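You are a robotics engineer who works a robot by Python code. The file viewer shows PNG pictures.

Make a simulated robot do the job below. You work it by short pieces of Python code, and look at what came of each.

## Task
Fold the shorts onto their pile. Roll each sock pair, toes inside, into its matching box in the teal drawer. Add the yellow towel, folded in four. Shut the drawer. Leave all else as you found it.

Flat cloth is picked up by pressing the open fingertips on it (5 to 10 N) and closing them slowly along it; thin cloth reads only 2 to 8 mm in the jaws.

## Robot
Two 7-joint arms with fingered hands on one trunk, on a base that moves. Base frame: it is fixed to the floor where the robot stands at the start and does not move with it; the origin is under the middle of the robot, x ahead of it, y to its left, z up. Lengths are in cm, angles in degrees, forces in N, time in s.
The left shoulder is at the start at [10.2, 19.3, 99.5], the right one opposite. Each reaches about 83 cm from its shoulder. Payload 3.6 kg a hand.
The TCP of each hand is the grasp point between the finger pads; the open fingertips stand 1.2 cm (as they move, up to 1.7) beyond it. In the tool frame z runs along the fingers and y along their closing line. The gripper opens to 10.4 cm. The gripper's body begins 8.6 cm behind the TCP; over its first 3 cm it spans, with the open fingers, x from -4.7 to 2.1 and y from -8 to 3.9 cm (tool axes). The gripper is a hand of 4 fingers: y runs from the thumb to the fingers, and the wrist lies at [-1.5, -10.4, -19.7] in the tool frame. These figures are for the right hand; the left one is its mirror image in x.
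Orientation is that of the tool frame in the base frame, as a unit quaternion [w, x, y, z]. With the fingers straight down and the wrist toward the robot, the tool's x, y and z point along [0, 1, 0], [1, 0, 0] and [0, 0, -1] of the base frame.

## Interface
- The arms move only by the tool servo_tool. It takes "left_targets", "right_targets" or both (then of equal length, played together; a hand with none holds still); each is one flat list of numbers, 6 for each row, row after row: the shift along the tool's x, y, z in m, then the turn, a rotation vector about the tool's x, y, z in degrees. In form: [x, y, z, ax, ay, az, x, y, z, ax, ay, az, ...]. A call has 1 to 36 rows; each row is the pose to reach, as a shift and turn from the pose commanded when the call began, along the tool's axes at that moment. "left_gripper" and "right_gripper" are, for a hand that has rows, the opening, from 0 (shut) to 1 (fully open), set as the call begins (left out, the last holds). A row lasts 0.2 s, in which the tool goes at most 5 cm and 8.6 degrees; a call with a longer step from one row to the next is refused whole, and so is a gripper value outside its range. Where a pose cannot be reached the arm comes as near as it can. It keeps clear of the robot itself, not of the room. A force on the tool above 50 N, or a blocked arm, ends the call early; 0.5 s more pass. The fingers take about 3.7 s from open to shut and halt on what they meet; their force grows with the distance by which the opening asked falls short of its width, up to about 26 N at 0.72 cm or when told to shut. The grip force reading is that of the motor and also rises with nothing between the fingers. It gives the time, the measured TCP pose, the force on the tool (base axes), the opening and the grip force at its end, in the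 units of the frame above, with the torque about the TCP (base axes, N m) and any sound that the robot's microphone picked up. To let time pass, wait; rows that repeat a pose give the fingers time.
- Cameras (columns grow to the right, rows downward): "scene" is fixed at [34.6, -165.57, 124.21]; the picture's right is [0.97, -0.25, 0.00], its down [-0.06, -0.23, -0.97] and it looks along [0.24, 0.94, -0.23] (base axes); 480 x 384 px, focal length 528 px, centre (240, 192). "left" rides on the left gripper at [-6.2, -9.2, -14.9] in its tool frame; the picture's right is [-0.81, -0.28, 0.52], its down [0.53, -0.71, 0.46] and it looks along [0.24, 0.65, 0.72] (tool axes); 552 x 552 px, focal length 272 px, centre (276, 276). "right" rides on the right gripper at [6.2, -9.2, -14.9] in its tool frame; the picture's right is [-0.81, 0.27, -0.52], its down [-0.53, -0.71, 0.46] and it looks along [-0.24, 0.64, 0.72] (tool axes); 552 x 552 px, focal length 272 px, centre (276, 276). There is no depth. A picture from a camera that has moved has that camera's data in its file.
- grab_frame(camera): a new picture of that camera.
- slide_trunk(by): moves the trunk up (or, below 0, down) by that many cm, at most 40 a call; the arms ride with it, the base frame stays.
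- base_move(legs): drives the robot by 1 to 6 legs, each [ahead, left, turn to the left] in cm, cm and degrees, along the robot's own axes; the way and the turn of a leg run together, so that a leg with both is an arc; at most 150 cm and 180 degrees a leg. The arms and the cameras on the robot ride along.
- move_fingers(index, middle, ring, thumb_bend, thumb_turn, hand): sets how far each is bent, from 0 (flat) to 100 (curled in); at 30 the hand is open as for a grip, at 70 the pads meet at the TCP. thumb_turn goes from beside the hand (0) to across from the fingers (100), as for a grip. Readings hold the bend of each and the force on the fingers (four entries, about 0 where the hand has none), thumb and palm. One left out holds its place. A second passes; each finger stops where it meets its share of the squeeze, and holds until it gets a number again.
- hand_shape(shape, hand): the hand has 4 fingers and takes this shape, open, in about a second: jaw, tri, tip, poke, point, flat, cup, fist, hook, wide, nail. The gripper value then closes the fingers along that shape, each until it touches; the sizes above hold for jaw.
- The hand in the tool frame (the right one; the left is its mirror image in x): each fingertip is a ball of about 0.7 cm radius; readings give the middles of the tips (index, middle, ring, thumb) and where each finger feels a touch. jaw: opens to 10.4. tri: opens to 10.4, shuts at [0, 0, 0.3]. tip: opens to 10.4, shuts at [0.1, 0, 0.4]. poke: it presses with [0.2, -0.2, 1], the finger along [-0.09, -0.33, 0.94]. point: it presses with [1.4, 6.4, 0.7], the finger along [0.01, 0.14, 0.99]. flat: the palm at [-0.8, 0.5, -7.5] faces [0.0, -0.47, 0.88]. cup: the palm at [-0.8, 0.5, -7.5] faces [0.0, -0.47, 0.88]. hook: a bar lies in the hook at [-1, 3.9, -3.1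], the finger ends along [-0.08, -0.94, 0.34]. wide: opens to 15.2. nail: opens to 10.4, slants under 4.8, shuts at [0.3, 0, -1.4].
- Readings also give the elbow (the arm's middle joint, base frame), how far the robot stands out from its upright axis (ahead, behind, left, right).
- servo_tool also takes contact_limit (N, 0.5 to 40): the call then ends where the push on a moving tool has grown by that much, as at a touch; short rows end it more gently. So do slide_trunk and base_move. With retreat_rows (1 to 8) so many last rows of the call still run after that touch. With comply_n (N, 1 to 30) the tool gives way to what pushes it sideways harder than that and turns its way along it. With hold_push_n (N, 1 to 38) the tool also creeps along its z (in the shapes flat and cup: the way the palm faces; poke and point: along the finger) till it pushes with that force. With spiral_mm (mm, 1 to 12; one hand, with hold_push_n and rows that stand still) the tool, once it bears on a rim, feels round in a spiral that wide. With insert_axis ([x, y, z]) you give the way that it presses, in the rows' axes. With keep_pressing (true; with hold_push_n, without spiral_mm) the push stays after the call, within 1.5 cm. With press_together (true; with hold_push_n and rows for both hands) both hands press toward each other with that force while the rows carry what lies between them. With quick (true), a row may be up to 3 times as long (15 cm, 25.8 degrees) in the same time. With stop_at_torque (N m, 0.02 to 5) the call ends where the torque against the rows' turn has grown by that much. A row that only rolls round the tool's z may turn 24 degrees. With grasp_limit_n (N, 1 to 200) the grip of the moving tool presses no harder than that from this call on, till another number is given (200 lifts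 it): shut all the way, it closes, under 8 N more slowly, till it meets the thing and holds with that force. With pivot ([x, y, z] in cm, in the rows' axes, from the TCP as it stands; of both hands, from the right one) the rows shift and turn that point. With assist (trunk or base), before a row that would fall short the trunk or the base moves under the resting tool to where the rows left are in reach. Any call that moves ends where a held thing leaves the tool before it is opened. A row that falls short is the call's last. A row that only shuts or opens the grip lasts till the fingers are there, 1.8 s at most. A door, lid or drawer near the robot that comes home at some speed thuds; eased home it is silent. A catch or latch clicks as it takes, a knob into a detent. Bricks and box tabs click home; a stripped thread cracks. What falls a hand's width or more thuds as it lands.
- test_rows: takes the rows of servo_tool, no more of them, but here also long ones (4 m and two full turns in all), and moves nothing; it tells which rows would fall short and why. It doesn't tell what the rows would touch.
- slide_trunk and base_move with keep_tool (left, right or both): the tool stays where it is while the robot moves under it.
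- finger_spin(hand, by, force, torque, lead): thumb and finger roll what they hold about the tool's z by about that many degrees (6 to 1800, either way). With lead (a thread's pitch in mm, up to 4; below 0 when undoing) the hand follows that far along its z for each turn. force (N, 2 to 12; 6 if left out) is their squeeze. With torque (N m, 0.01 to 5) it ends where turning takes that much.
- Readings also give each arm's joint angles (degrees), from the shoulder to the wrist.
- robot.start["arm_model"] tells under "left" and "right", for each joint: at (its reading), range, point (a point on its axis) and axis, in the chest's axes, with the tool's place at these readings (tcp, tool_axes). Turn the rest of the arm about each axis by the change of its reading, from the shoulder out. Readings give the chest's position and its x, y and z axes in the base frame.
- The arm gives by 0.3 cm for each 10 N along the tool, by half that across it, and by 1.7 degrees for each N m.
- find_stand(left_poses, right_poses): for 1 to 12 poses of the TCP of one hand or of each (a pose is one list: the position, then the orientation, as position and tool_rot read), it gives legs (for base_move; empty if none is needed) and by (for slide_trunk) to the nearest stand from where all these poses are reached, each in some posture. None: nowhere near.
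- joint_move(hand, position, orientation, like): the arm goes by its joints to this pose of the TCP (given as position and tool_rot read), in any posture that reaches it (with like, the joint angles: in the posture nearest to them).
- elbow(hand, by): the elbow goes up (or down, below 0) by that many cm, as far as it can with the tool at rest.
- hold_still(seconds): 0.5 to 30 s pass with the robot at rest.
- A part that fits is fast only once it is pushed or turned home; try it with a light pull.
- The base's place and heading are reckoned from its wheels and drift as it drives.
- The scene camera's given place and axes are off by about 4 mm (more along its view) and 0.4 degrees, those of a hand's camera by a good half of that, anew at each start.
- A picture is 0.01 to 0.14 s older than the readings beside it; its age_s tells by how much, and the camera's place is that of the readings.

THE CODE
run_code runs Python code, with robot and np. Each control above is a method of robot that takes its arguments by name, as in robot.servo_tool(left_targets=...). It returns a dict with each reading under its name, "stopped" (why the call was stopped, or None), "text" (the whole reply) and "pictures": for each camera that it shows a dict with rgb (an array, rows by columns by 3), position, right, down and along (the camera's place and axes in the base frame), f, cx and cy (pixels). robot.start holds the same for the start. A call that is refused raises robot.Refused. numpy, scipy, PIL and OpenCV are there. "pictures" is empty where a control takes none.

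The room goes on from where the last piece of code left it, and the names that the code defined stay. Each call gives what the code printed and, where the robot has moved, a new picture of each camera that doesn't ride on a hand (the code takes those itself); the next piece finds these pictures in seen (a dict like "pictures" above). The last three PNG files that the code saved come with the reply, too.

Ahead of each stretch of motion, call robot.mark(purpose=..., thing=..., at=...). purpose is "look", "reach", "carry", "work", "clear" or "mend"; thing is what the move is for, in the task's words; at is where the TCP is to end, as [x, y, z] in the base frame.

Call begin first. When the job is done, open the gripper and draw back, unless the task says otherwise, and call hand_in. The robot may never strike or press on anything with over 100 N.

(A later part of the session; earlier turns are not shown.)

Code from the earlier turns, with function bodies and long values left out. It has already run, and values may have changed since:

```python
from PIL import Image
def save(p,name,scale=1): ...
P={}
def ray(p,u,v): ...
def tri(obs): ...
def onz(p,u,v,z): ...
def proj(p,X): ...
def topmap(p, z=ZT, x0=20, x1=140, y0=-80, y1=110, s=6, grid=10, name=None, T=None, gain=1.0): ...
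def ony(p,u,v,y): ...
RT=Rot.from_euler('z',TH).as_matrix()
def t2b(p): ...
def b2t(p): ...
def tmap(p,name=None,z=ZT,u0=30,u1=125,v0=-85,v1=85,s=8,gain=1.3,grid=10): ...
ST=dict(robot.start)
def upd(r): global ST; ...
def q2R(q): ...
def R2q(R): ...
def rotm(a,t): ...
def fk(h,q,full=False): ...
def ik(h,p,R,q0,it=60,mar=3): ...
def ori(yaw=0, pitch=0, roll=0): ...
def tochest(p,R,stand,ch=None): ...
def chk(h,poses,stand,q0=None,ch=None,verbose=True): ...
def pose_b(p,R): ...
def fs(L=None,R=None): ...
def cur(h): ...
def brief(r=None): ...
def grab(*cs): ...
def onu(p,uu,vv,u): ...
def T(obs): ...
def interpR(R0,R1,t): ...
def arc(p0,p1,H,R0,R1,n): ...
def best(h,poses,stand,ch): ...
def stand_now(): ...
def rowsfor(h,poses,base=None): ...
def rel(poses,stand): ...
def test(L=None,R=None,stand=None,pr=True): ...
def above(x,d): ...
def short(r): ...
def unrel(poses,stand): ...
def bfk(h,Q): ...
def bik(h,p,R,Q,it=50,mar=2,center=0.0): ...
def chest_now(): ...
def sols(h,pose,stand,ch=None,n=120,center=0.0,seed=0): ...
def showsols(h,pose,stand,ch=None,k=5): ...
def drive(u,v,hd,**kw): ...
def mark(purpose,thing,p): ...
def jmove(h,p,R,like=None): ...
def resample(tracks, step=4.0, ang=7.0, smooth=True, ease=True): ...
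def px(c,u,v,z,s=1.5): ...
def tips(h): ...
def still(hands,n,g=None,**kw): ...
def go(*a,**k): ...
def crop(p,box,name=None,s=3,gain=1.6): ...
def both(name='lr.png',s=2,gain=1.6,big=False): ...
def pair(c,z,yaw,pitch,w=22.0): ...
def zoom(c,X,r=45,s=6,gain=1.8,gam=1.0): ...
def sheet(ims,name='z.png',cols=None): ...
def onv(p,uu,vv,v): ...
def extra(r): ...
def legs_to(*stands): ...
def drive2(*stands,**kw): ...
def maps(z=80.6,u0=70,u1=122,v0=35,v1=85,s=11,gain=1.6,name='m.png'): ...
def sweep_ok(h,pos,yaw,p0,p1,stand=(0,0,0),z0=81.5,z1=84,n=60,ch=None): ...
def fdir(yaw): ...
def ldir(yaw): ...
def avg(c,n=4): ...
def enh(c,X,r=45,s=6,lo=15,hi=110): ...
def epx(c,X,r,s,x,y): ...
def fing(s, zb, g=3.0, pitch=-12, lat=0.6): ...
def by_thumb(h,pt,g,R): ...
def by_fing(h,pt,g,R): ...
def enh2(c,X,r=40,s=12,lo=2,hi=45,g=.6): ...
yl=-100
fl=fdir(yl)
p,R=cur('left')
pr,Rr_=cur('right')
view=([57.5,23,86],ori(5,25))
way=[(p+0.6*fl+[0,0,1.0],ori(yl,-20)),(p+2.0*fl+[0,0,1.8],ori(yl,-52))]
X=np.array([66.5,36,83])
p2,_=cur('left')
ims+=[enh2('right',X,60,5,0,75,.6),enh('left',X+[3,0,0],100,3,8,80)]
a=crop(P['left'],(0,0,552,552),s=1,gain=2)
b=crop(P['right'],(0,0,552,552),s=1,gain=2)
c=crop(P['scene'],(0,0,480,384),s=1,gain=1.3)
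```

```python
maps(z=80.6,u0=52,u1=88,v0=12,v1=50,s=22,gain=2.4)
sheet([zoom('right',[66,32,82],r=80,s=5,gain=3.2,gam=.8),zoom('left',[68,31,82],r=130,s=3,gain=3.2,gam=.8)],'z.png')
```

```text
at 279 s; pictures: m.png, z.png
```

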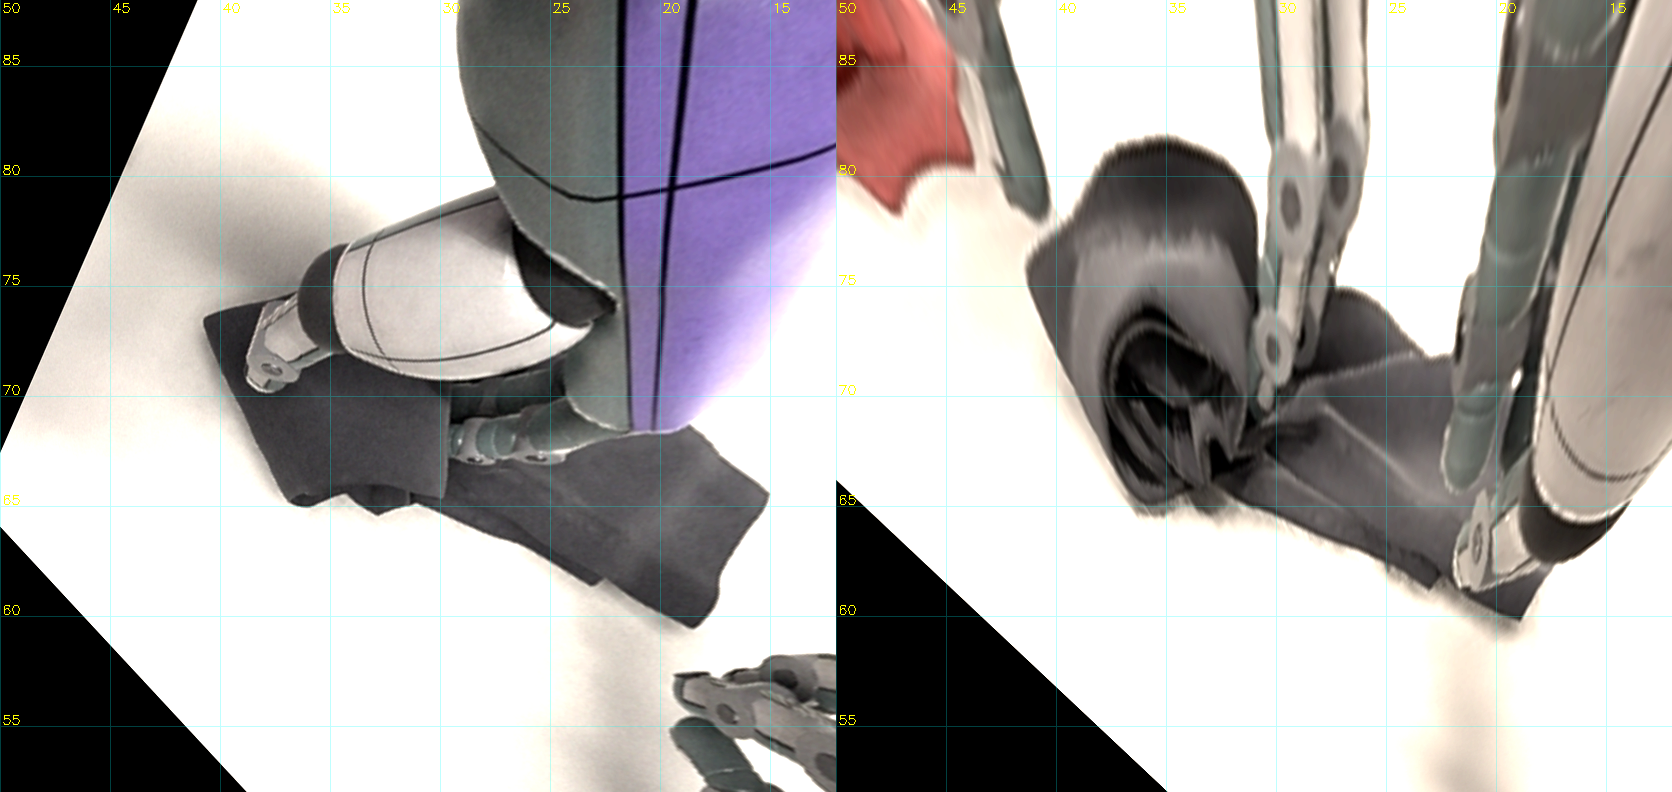

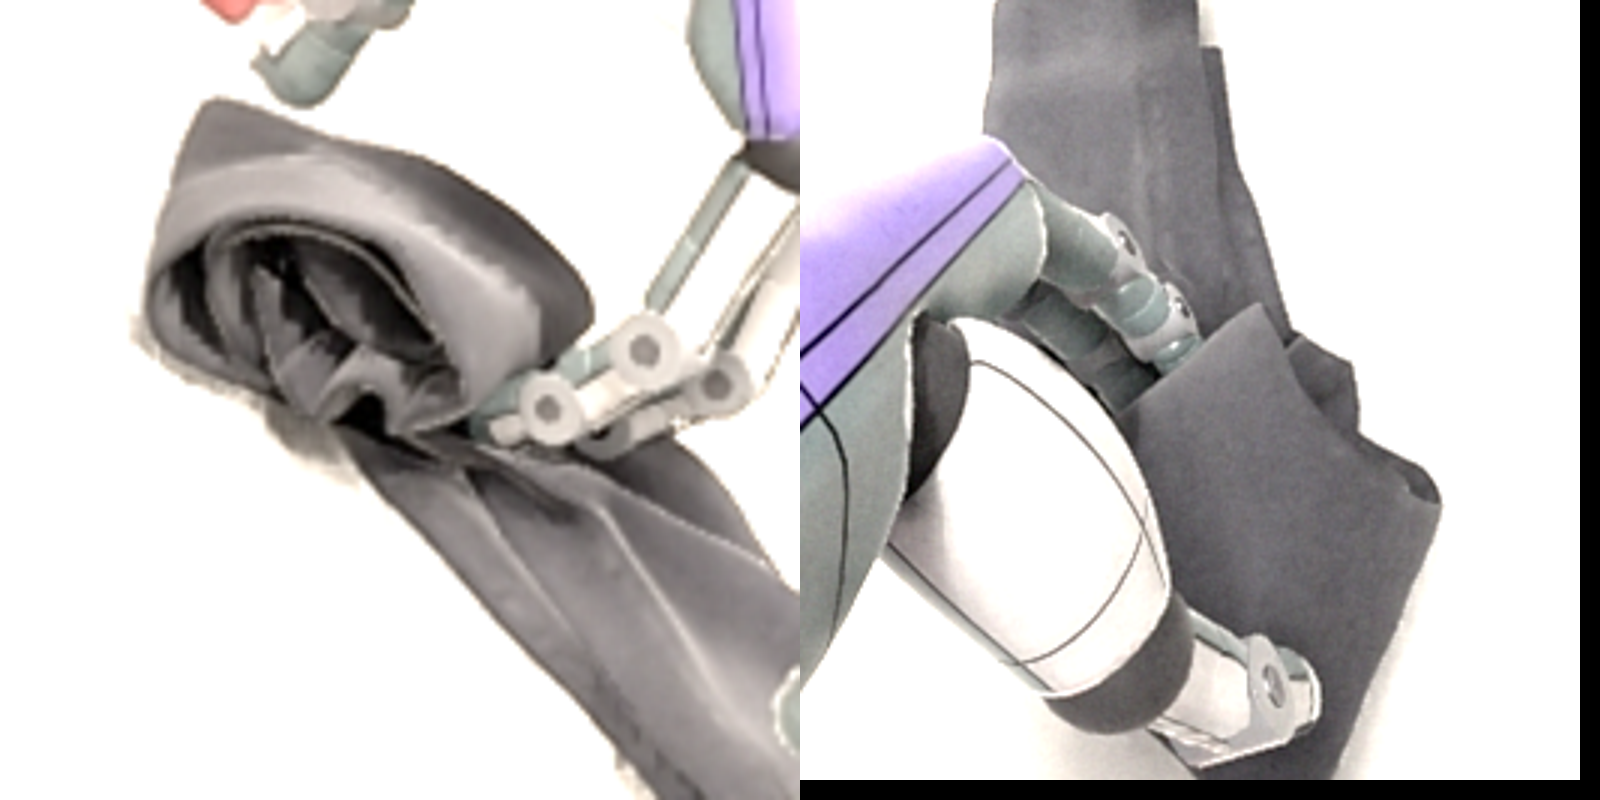

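```python
def palm(h,c,z,yaw,tilt=0,roll=0):
    R=ori(yaw,28+tilt,roll);x=0.8 if h=='left' else -0.8
    return (np.array([c[0],c[1],z],float)-R@np.array([x,0.5,-7.5]),R)
c0=np.array([69.5,35.]);d=fdir(-112)[:2]
print(stand_now())
for st in [None,(27,44,-12.6),(27,35,-12.6),(30,40,-25),(30,45,-35)]:
    L=[(np.array([70,37,90.]),ori(-105,5))]+[palm('left',c0+d*s,84.3,-112) for s in (-13,-5,3,11,19,23)]
    r=test(L,None,st,pr=False);print(st,short(r))
for yaw in (68,50,30):
    R_=[(np.array([62,28,92.]),ori(30,25))]+[palm('right',c0+d*s,84.3,yaw) for s in (-3,5,13,21,29,33)]
    r=test(None,R_,None,pr=False);print('R',yaw,short(r))
print([ (j['range']) for j in robot.start['arm_model']['left']['joints']] if 'joints' in robot.start['arm_model']['left'] else robot.start['arm_model']['left'])
```

```text
(np.float64(26.888945109770123), np.float64(53.967768444542614), np.float64(-12.6))
None left hand would fall short: row 7 (row 7: joint 2 at its end (1 is at the shoulder); short by 0.7 cm and 0.0 degrees; the last pose is in reach with the trunk moved by -10.0 cm; with assist the robot looks for a place from which the rows are in reach)
(27, 44, -12.6) every row is in reach
(27, 35, -12.6) every row is in reach
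(30, 40, -25) every row is in reach
(30, 45, -35) every row is in reach
R 68 right hand would fall short: row 2 (row 2: the arm would meet the other arm; short by 2.4 cm and 4.0 degrees; another posture of the arm reaches the last pose; with assist the robot looks for a place from which the rows are in reach)
R 50 right hand would fall short: row 2 (row 2: the arm would meet the other arm; short by 1.0 cm and 1.0 degrees; another posture of the arm reaches the last pose; with assist the robot looks for a place from which the rows are in reach)
R 30 every row is in reach
{'at': [129.52, 34.34, -74.13, 117.96, 61.67, -98.11, 77.31], 'range': [[-66.0, 170.0], [-23.0, 147.0], [-147.0, 147.0], [2.0, 144.0], [-164.0, 164.0], [-115.0, 115.0], [-172.0, 172.0]], 'point': [[2.0, 12.46, 0.0], [2.0, 19.26, 0.0], [7.96, 24.54, 4.92], [22.59, 34.55, 18.01], [23.8, 26.01, 22.39], [22.18, 7.09, 27.18], [27.5, 7.08, 25.78]], 'axis': [[0.0, -1.0, 0.0], [-0.6363, 0.0, 0.7714], [-0.637, -0.5641, -0.5254], [0.7311, -0.2258, -0.6439], [0.0827, 0.966, -0.245], [-0.2493, -0.218, -0.9436], [-0.9669, 0.0014, 0.2552]], 'slides': [False, False, False, False, False, False, False], 'tcp': [42.59, 5.57, 18.15], 'tool_axes': [[0.0018, 1.0, 0.0013], [0.7857, -0.0022, 0.6186], [0.6186, -0.0001, -0.7857]]}
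at 279 s; pictures: scene
```

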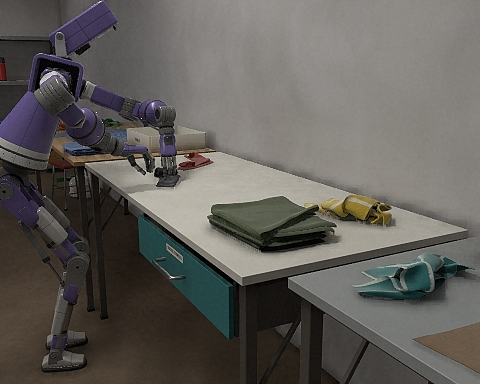

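```python
pL=palm('left',c0+d*(-10.5),88.0,-112)
Lp=[(np.array([68.7,32.8,86.0]),ori(-101,-14)),(np.array([69.5,35.5,89.0]),ori(-106,8)),pL]
Rp=[(np.array([55.5,17,87.5]),ori(9,28)),(np.array([52,10,88.5]),ori(15,34)),(np.array([48.5,4,88.5]),ori(20,40))]
print(pL[0]);print(short(test(Lp,Rp,pr=False)))
mark('reach','grey sock pair',pL[0])
go(L=Lp,R=Rp,gl=0.8)
r=upd(robot.hand_shape(shape='flat',hand='left'));brief(r)
print(tips('left'));print(ST['left_fingertips'])
both(big=True,gain=2)
```

```text
[71.53799757 42.17979472 81.14315727]
every row is in reach
   >> left_touch: [-, -, -, [-0.53, -4.4, 1.23]]
t=282.9 stopped=None
 l p=[71.5 41.8 83.1] y=[-0.33 -0.82  0.46] z=[-0.16 -0.44 -0.89] F=[-4.2 -5.9 39.7] gap=8.55 grip=0.0 ff=[0.0, 0.0, 0.0, 0.1, 39.7, 0.0] q=[ 67  28 -53  79 110 -64 -79]
 r p=[48.4  3.9 88.5] y=[0.72 0.26 0.64] z=[ 0.6   0.22 -0.77] F=[-0.  -0.1 -0.6] gap=0.42 grip=0.0 ff=[0.1, 0.0, 0.0, 0.1, 0.0, 0.1] q=[-34  51  41  98 -22  50  74]
t=283.9 stopped=None
 l p=[71.5 42.2 81.1] y=[-0.33 -0.82  0.47] z=[-0.17 -0.44 -0.88] F=[ 0.1 -0.1 -0.3] gap=9.61 grip=0.1 ff=[0.0, 0.0, 0.1, 0.0, 0.1, 0.1] q=[ 65  27 -53  76 110 -64 -83]
 r p=[48.6  3.9 88.6] y=[0.72 0.26 0.64] z=[ 0.6   0.22 -0.77] F=[ 0.1  0.2 -0.4] gap=0.42 grip=0.1 ff=[0.0, 0.1, 0.0, 0.1, 0.0, 0.1] q=[-35  51  42  98 -22  50  74]
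[[67.8 35.9 87.4]
 [69.3 34.  87.4]
 [71.7 34.1 87.4]
 [66.2 41.6 87.5]]
[[-1.06, 9.34, -2.2], [1.01, 10.36, -1.64], [3.25, 9.52, -2.08], [-4.67, 5.21, -4.51]]
at 284 s; pictures: scene, lr.png
```

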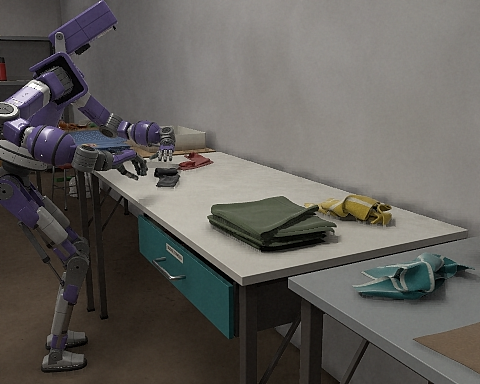

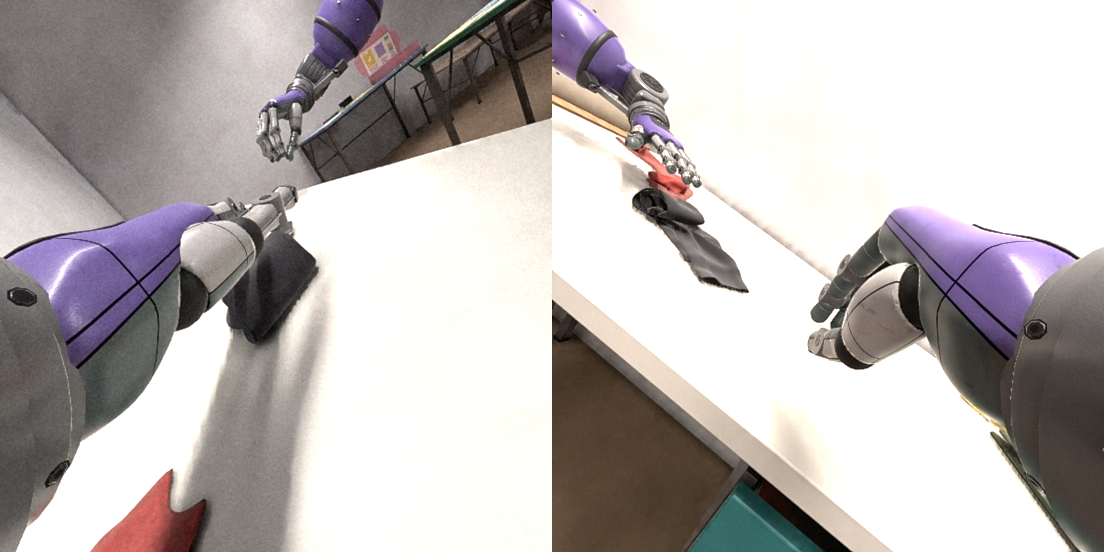

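```python
avg('right');avg('left');avg('scene')
sheet([zoom('right',[67,30,82],r=80,s=5,gain=3.0,gam=.8),zoom('left',[69,35,82],r=80,s=5,gain=3.0,gam=.8)],'z.png')
def overlay(c,pts,X,r=80,s=5,gain=3.0,gam=.8):
    from PIL import ImageDraw
    p=P[c];im=zoom(c,X,r=r,s=s,gain=gain,gam=gam);uv,_=proj(p,t2b(X));u0,v0=int(uv[0])-r,int(uv[1])-r
    D=ImageDraw.Draw(im)
    for line in pts:
        q=[proj(p,t2b(x))[0] for x in line];q=[((a[0]-u0)*s,(a[1]-v0)*s) for a in q]
        D.line(q,fill=(0,200,255),width=1)
    return im
def grid_on(c,o,dd,ss,zs):
    o=np.array(o,float);dd=np.array(dd,float);out=[]
    for s in ss: out.append([np.r_[o+dd*s,zs[0]],np.r_[o+dd*s,zs[-1]]])
    for z in zs: out.append([np.r_[o+dd*ss[0],z],np.r_[o+dd*ss[-1],z]])
    return out
n_=ldir(-112)[:2]
overlay('right',grid_on('right',c0-n_*4,d,range(-6,21,2),[80,82,84,86]),[66,30,82],r=80,s=9).save('o.png')
```

```text
at 284 s; pictures: z.png, o.png
```

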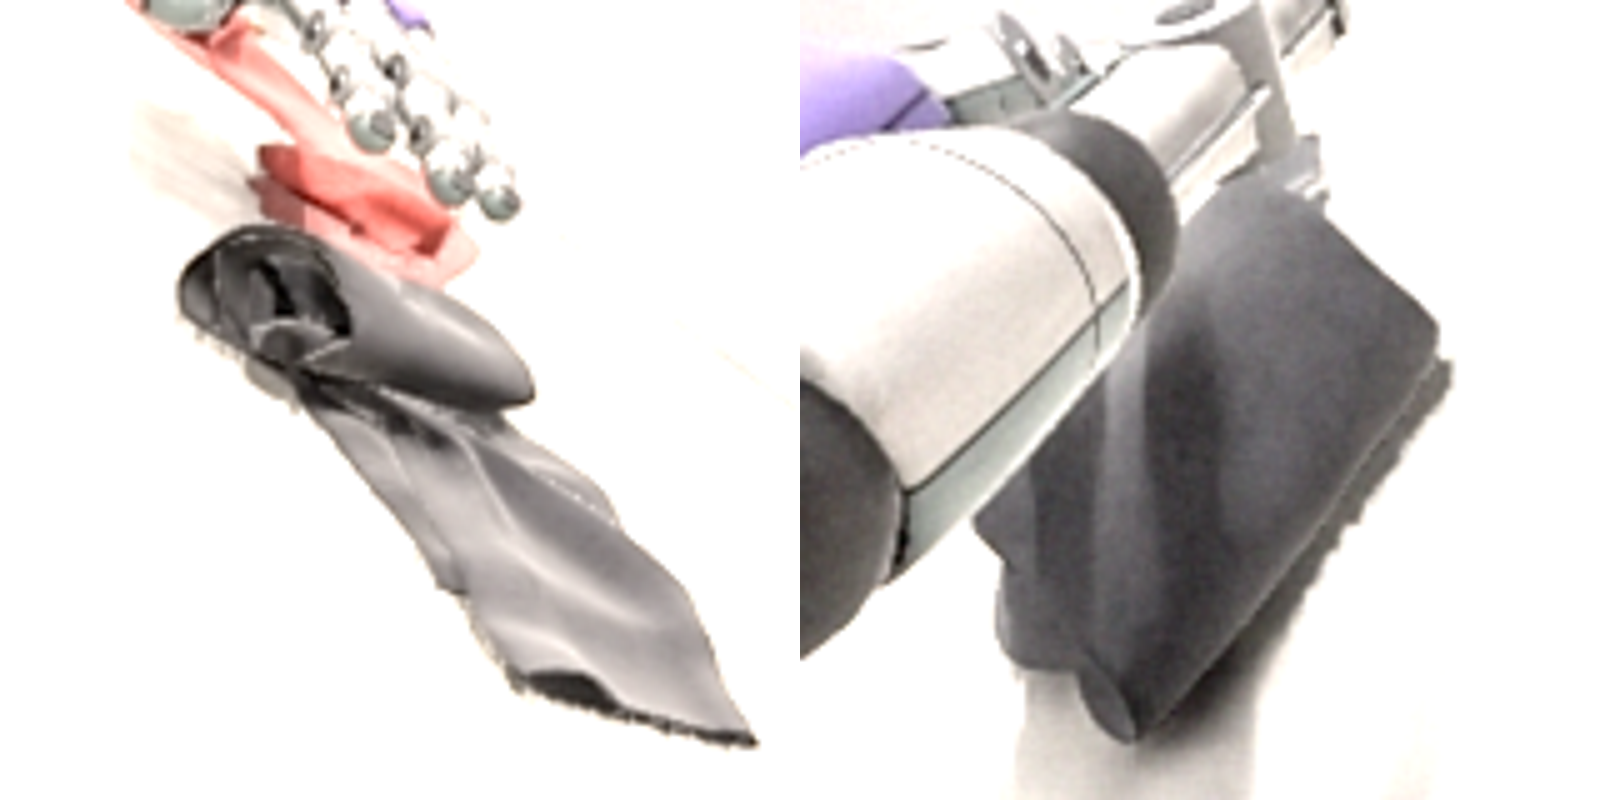

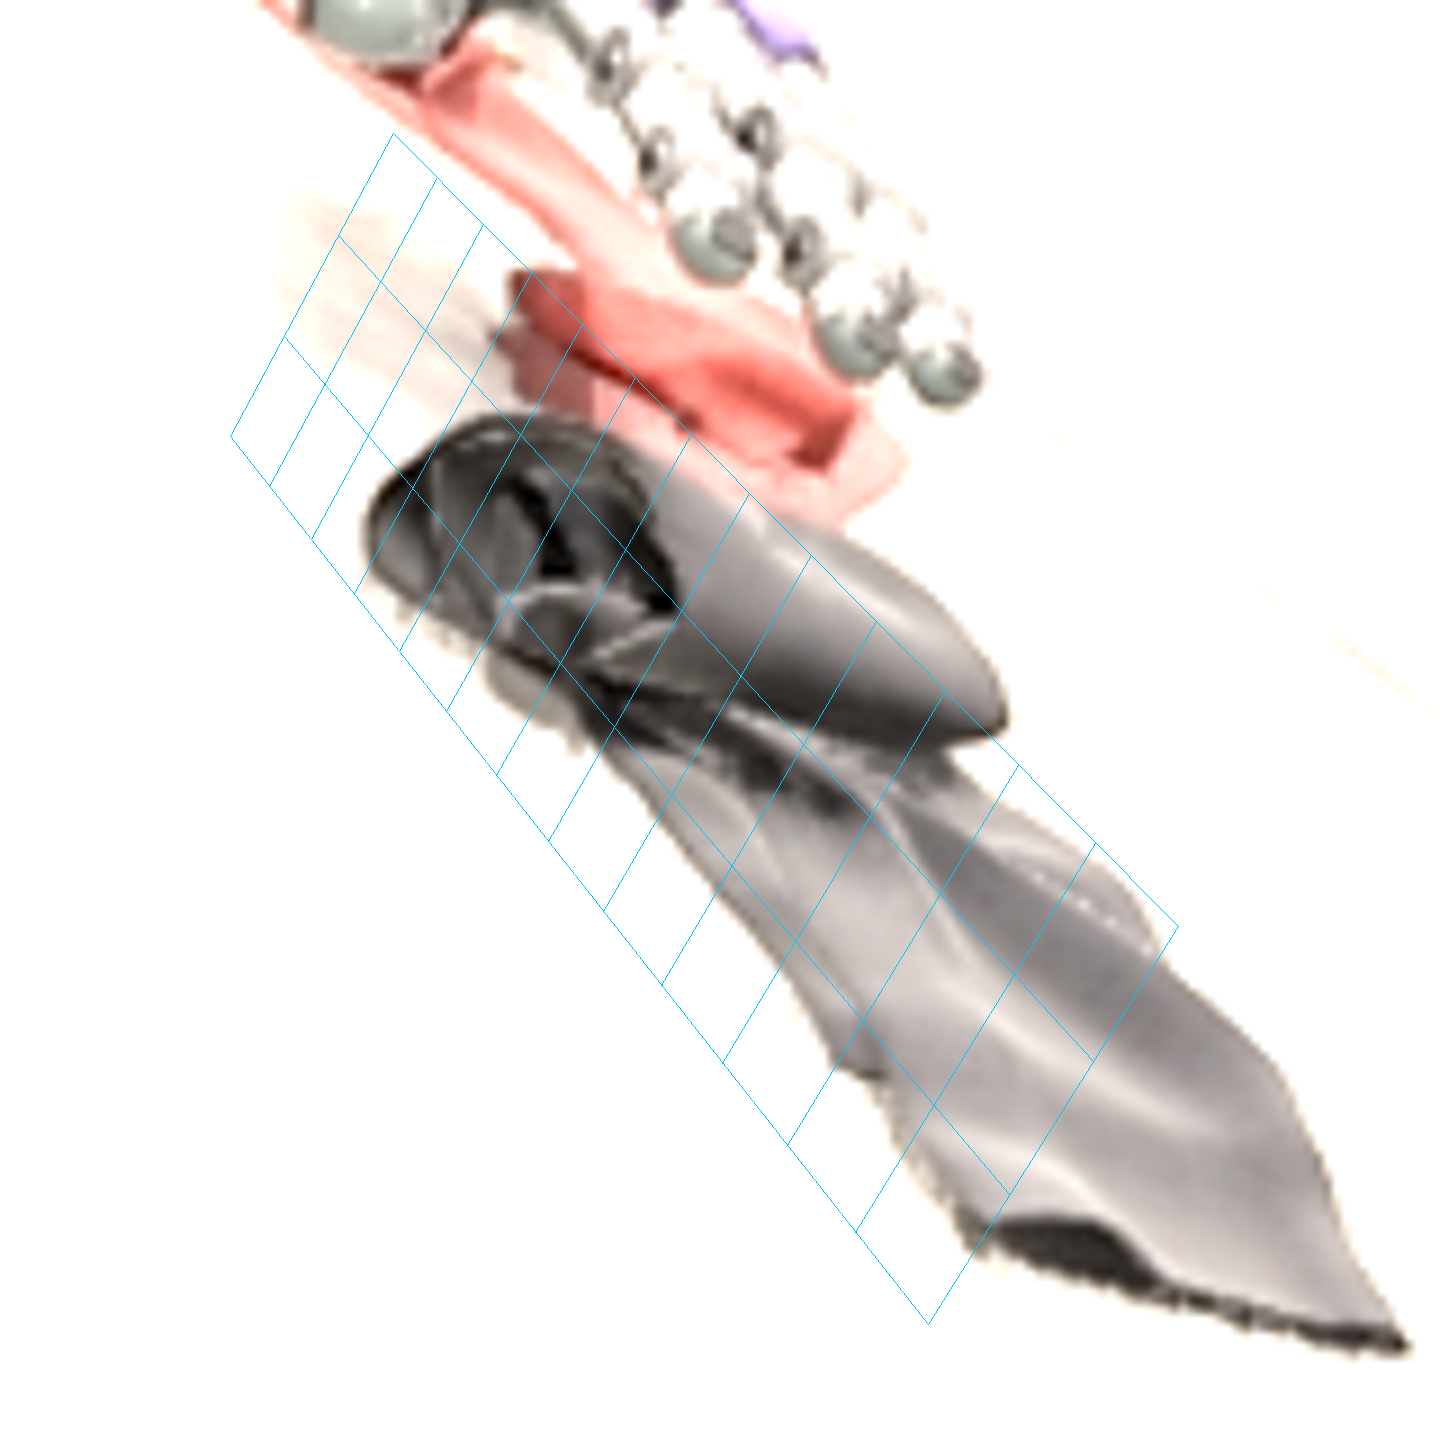

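```python
mark('work','grey sock pair',palm('left',c0+d*18,84.3,-112)[0])
go(L=[palm('left',c0+d*(-8.6),86.2,-112),palm('left',c0+d*(-7.8),84.4,-112),palm('left',c0+d*(-4),84.3,-112),palm('left',c0+d*(1.0),84.3,-112)],step=1.2,smooth=False,contact_limit=15)
print(tips('left'))
avg('right');avg('left')
sheet([overlay('right',grid_on('right',c0-n_*4,d,range(-6,21,2),[80,82,84,86]),[66,28,82],r=85,s=6),zoom('left',[68,31,82],r=120,s=4,gain=3.0,gam=.8)],'z.png')
```

```text
t=289.6 stopped=None
 l p=[67.2 31.4 77.4] y=[-0.33 -0.82  0.47] z=[-0.18 -0.44 -0.88] F=[ 0.1 -0.2 -0.3] gap=0.00 grip=0.1 ff=[0.1, 0.0, 0.0, 0.0, 0.1, 0.0] q=[ 65  12 -59  67 104 -56 -82]
 r p=[48.6  3.9 88.4] y=[0.72 0.26 0.64] z=[ 0.6   0.22 -0.77] F=[ 0.3  0.1 -0.5] gap=0.42 grip=0.1 ff=[0.0, 0.0, 0.0, 0.0, 0.0, 0.0] q=[-35  51  42  98 -22  50  74]
[[63.2 25.1 84.1]
 [64.9 23.2 84.2]
 [67.3 23.2 84.3]
 [62.4 30.4 84.2]]
at 290 s; pictures: scene
```

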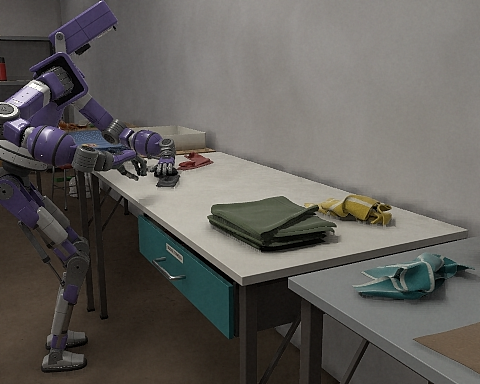

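```python
sheet([overlay('right',grid_on('right',c0-n_*4,d,range(-6,21,2),[80,82,84,86]),[66,28,82],r=85,s=6),zoom('left',[68,31,82],r=120,s=4,gain=3.0,gam=.8)],'z2.png')
Image.open('z2.png').resize((1800,900)).save('z2.png')
```

```text
at 290 s; pictures: z2.png
```

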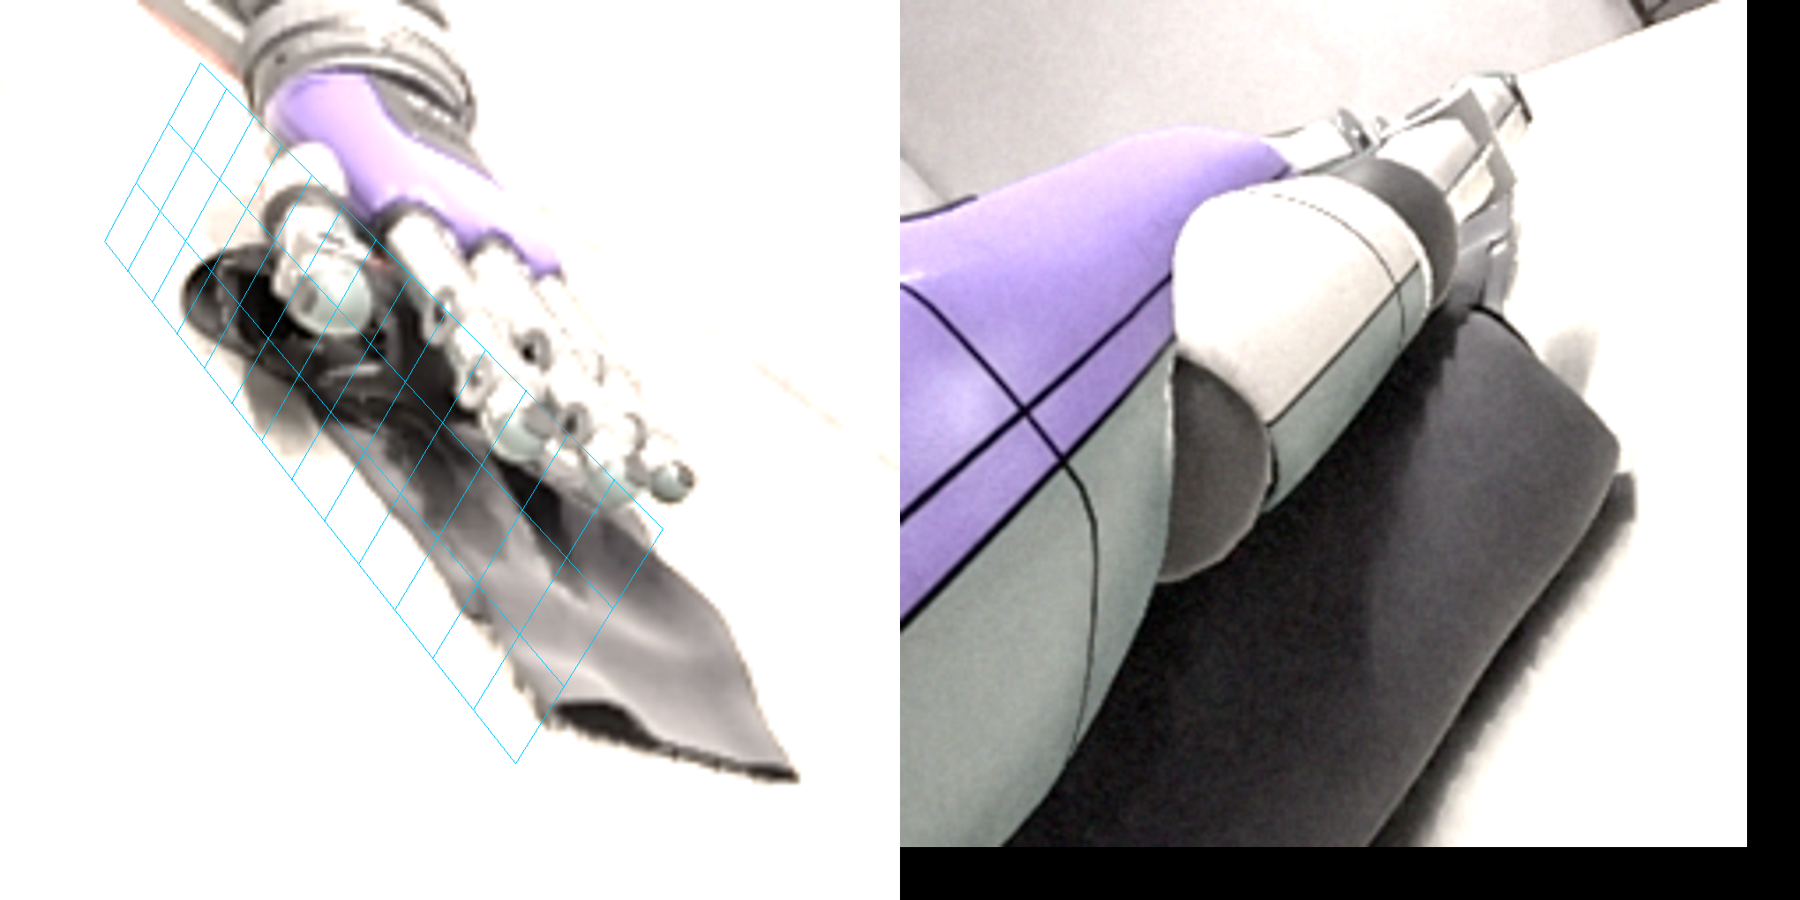

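```python
def ray(p,u,v):
    dd=np.array(p['along'])+np.array(p['right'])*(u-p['cx'])/p['f']+np.array(p['down'])*(v-p['cy'])/p['f']
    return b2t(np.array(p['position'],float)),RT.T@dd
def on_plane(p,u,v,o,nrm):
    a,dd=ray(p,u,v);t=np.dot(np.array(o)-a,nrm)/np.dot(dd,nrm);return a+t*dd
p=P['right'];uv,_=proj(p,t2b([66,30,82]));u0,v0=int(uv[0])-80,int(uv[1])-80
for s_ in (2,4):
  for a,b in [(520,412),(620,445),(700,475),(830,530),(900,575),(970,640),(1008,720),(900,750),(700,690)]:
    X=on_plane(p,u0+a/9,v0+b/9,np.r_[c0+d*s_,80],np.r_[d,0]);print(s_,(a,b),'n=%.1f z=%.1f'%(np.dot(X[:2]-c0,n_),X[2]))
print(ST['left_fingertips'],{k:v for k,v in ST.items() if k.startswith('left') and ('bend' in k or 'touch' in k)})
```

```text
2 (520, 412) n=-4.2 z=84.3
2 (620, 445) n=-2.7 z=84.5
2 (700, 475) n=-1.4 z=84.6
2 (830, 530) n=0.9 z=84.6
2 (900, 575) n=2.4 z=84.4
2 (970, 640) n=4.2 z=83.8
2 (1008, 720) n=5.7 z=82.6
2 (900, 750) n=4.1 z=81.3
2 (700, 690) n=0.3 z=81.1
4 (520, 412) n=-5.2 z=84.8
4 (620, 445) n=-3.8 z=85.0
4 (700, 475) n=-2.5 z=85.0
4 (830, 530) n=-0.3 z=85.1
4 (900, 575) n=1.1 z=84.9
4 (970, 640) n=2.8 z=84.3
4 (1008, 720) n=4.2 z=83.2
4 (900, 750) n=2.7 z=82.0
4 (700, 690) n=-0.9 z=81.7
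[[-1.24, 9.59, -2.47], [1.03, 10.71, -1.99], [3.21, 9.9, -2.54], [-4.01, 5.61, -4.73]] {'left_bend': [0.0, 0.0, 0.0, 70.0, 0.0], 'left_touch': [None, None, None, [-0.53, -4.4, 1.23]]}
at 290 s; pictures: none, as the robot has not moved
```

```python
mark('work','grey sock pair',palm('left',c0+d*18,83.0,-112)[0])
go(L=[palm('left',c0+d*(-1.5),85.3,-112),palm('left',c0+d*(-6.0),85.3,-112),palm('left',c0+d*(-6.8),84.2,-112)],step=3,smooth=False,show=False)
go(L=[palm('left',c0+d*(-6.5),83.0,-112),palm('left',c0+d*(0.5),83.0,-112)],step=1.0,smooth=False,contact_limit=15)
print(tips('left'))
avg('right');avg('left')
def side(o,dd,X,name='z.png',r=85,Xl=None):
    a=overlay('right',grid_on('right',o,dd,range(-6,21,2),[80,82,84,86]),X,r=r,s=5);b=zoom('left',Xl if Xl is not None else X,r=106,s=4,gain=3.0,gam=.8)
    sheet([a,b],name)
side(c0-n_*4,d,[66,28,82],Xl=[68,31,82])
```

```text
t=294.6 stopped=None
 l p=[67.4 32.  76.2] y=[-0.33 -0.82  0.47] z=[-0.18 -0.43 -0.88] F=[ 0.2 -0.   0.2] gap=0.00 grip=0.0 ff=[0.0, 0.0, 0.1, 0.1, 0.0, 0.0] q=[ 64  12 -58  65 104 -56 -84]
 r p=[48.6  4.  88.4] y=[0.72 0.26 0.64] z=[ 0.6   0.22 -0.77] F=[ 0.2  0.3 -0.3] gap=0.42 grip=0.0 ff=[0.0, 0.0, 0.0, 0.0, 0.0, 0.0] q=[-35  51  42  98 -22  50  74]
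[[63.6 25.6 82.9]
 [65.2 23.7 83. ]
 [67.6 23.7 83.1]
 [62.5 30.9 83. ]]
at 295 s; pictures: scene, z.png
```

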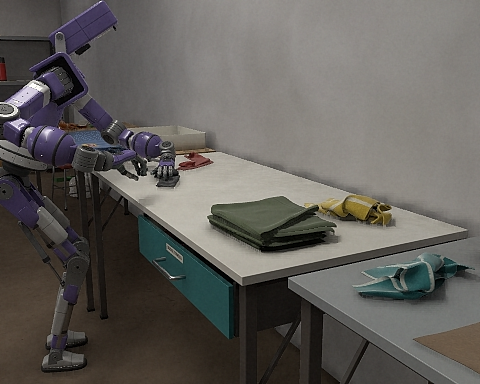

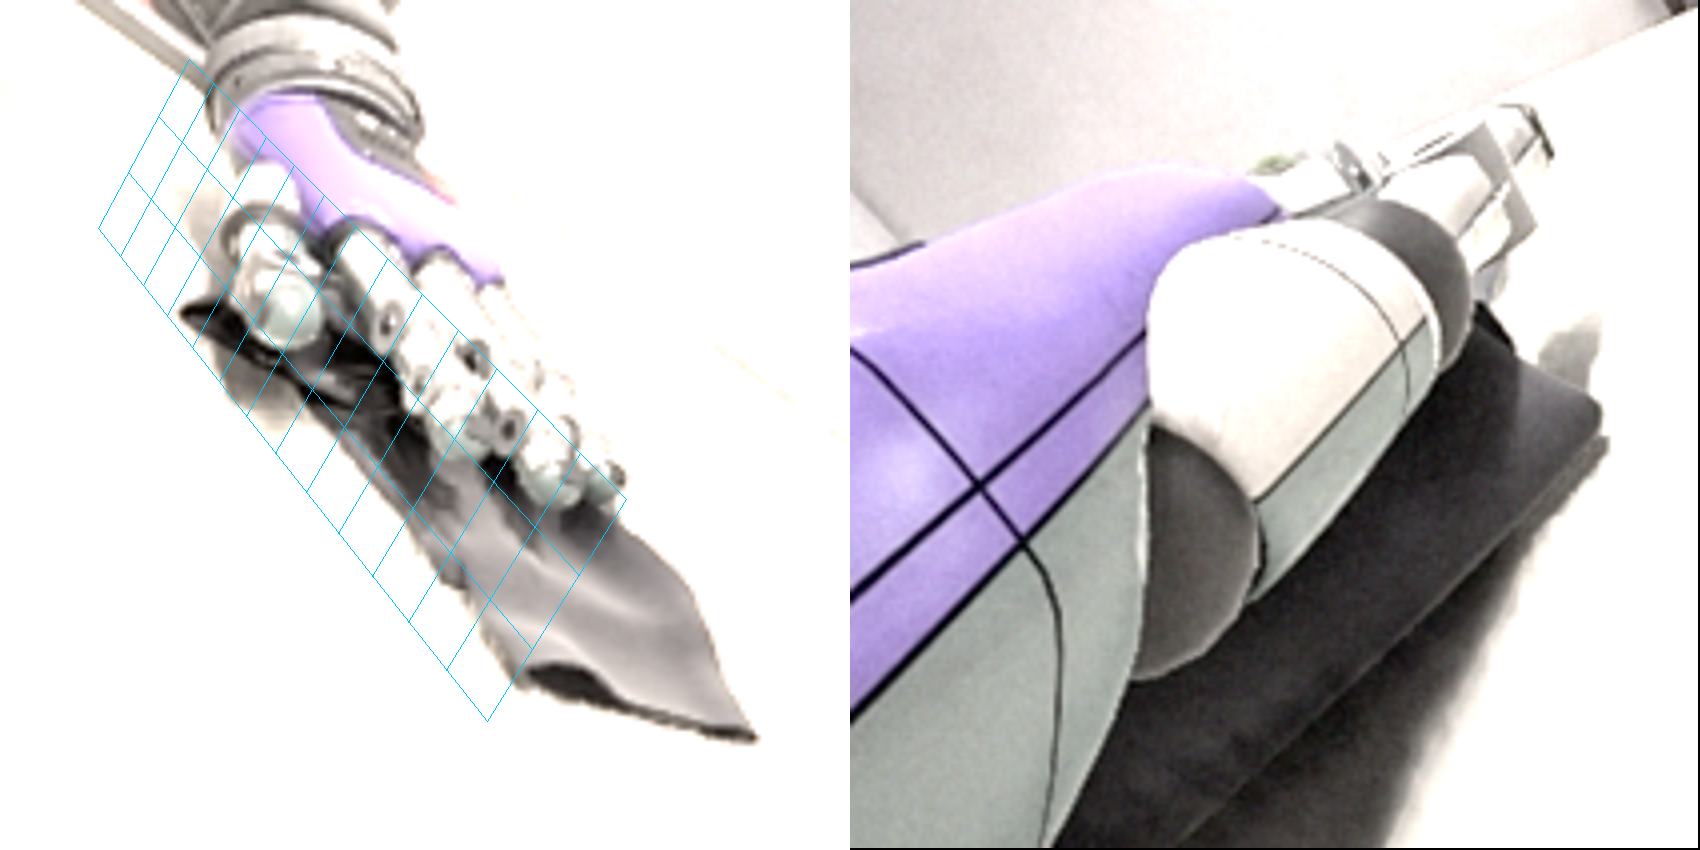

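```python
def zpt(c,X,r,s,a,b,z,off=0):
    p=P[c] if isinstance(c,str) else c
    uv,_=proj(p,t2b(X));u0,v0=int(uv[0])-r,int(uv[1])-r
    return on_plane(p,u0+(a-off)/s,v0+b/s,[0,0,z],np.array([0,0,1.]))
for a,b in [(1603,415),(1400,640),(1180,845)]:
    for z in (80.6,81.2):
        X=zpt('left',[68,31,82],106,4,a,b,z,850);print((a,b),z,X.round(1),'s=%.1f n=%.1f'%(np.dot(X[:2]-c0,d),np.dot(X[:2]-c0,n_)))
crop(P['left'],(0,0,552,552),name='l.png',s=2,gain=2.5)
```

```text
(1603, 415) 80.6 [64.9 36.4 80.6] s=0.4 n=-4.8
(1603, 415) 81.2 [65.2 38.  81.2] s=-1.2 n=-5.1
(1400, 640) 80.6 [68.2 37.5 80.6] s=-1.9 n=-2.1
(1400, 640) 81.2 [68.1 39.  81.2] s=-3.2 n=-2.8
(1180, 845) 80.6 [71.2 37.8 80.6] s=-3.2 n=0.5
(1180, 845) 81.2 [70.6 39.2 81.2] s=-4.3 n=-0.5
at 295 s; pictures: l.png
```

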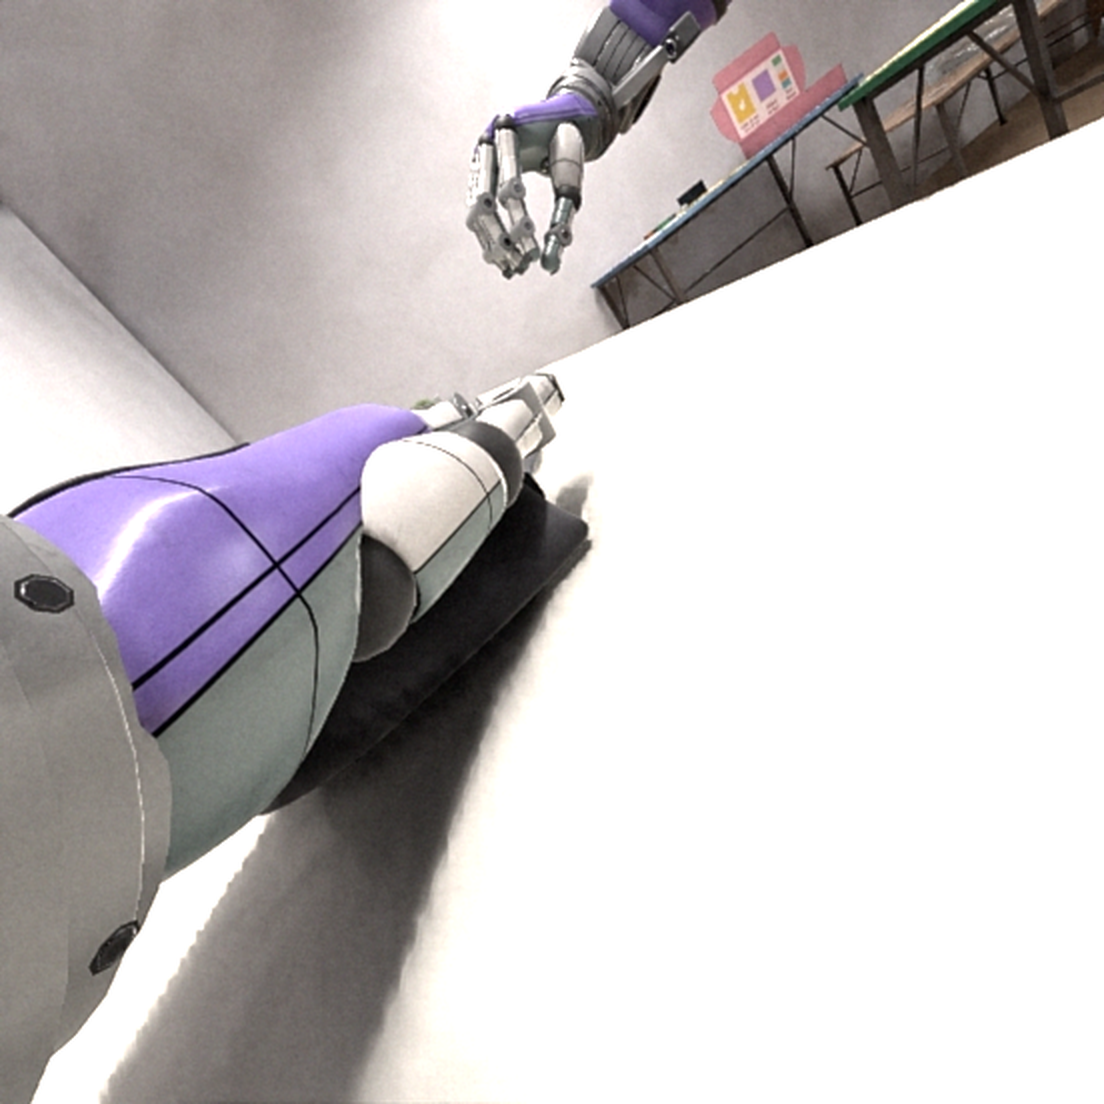

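```python
Lp=[palm('left',c0+d*(-0.5),88,-112),(np.r_[c0+d*0,88.0],ori(-108,20))]
print(short(test(Lp,None,pr=False)))
for e in (-35,-45,-55):
    print(e,short(test([(np.r_[c0+d*0,88.0],ori(-108,20)),(np.r_[c0+d*0,82],ori(-108,15)),(np.r_[c0+d*7,89],ori(-110,-15)),(np.r_[c0+d*15,83],ori(-110,e))],None,pr=False)))
mark('reach','grey sock pair',Lp[-1][0])
go(L=Lp)
r=upd(robot.hand_shape(shape='jaw',hand='left'));brief(r)
print(tips('left'))
avg('right');avg('left')
side(c0-n_*4,d,[66,28,82],Xl=[68,31,82])
maps(z=80.8,u0=52,u1=88,v0=12,v1=50,s=22,gain=2.4)
```

```text
every row is in reach
-35 left hand would fall short: row 4 (row 4: joint 2 at its end (1 is at the shoulder); short by 3.1 cm and 6.0 degrees; no clear posture reaches the last pose from here; it does with the base 0.0 cm ahead and -10.0 to the left; it does with the tool turned by [-12.0, -7.0, -6.0] degrees about the base axes; with assist the robot l
-45 left hand would fall short: row 4 (row 4: joint 2 at its end (1 is at the shoulder); short by 4.4 cm and 13.0 degrees; no clear posture reaches the last pose from here; it does with the base 7.1 cm ahead and -7.1 to the left; it does with the tool turned by [-23.0, -12.0, -15.0] degrees about the base axes; with assist the robot
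-55 left hand would fall short: row 4 (row 4: joint 2 at its end (1 is at the shoulder); short by 5.3 cm and 21.0 degrees; no clear posture reaches the last pose from here; it does with the base 0.0 cm ahead and -10.0 to the left and the trunk moved by -15.0; with assist the robot looks for a place from which the rows are in reach)
t=296.2 stopped=None
 l p=[69.4 35.  88. ] y=[-0.29 -0.89  0.34] z=[-0.1  -0.32 -0.94] F=[ 0.4 -0.2 -0.1] gap=0.00 grip=0.1 ff=[0.0, 0.1, 0.0, 0.1, 0.0, 0.1] q=[ 77  24 -63  90  95 -56 -52]
 r p=[48.6  3.9 88.4] y=[0.72 0.26 0.64] z=[ 0.6   0.22 -0.77] F=[ 0.2  0.3 -0.7] gap=0.42 grip=0.0 ff=[0.0, 0.0, 0.0, 0.0, 0.0, 0.0] q=[-34  51  41  98 -22  50  74]
t=297.1 stopped=None
 l p=[69.4 35.  88. ] y=[-0.3  -0.89  0.34] z=[-0.1  -0.32 -0.94] F=[ 0.3 -0.2 -0.3] gap=9.96 grip=0.1 ff=[0.0, 0.1, 0.0, 0.0, 0.0, 0.0] q=[ 77  24 -63  90  95 -56 -52]
 r p=[48.6  4.  88.4] y=[0.72 0.26 0.64] z=[ 0.6   0.22 -0.77] F=[ 0.2  0.1 -0.4] gap=0.42 grip=0.1 ff=[0.0, 0.0, 0.0, 0.0, 0.0, 0.1] q=[-34  51  42  98 -22  50  74]
[[67.  29.7 89.9]
 [68.7 29.1 89.7]
 [70.1 28.2 90.4]
 [70.  39.8 85.9]]
at 297 s; pictures: scene, z.png, m.png
```

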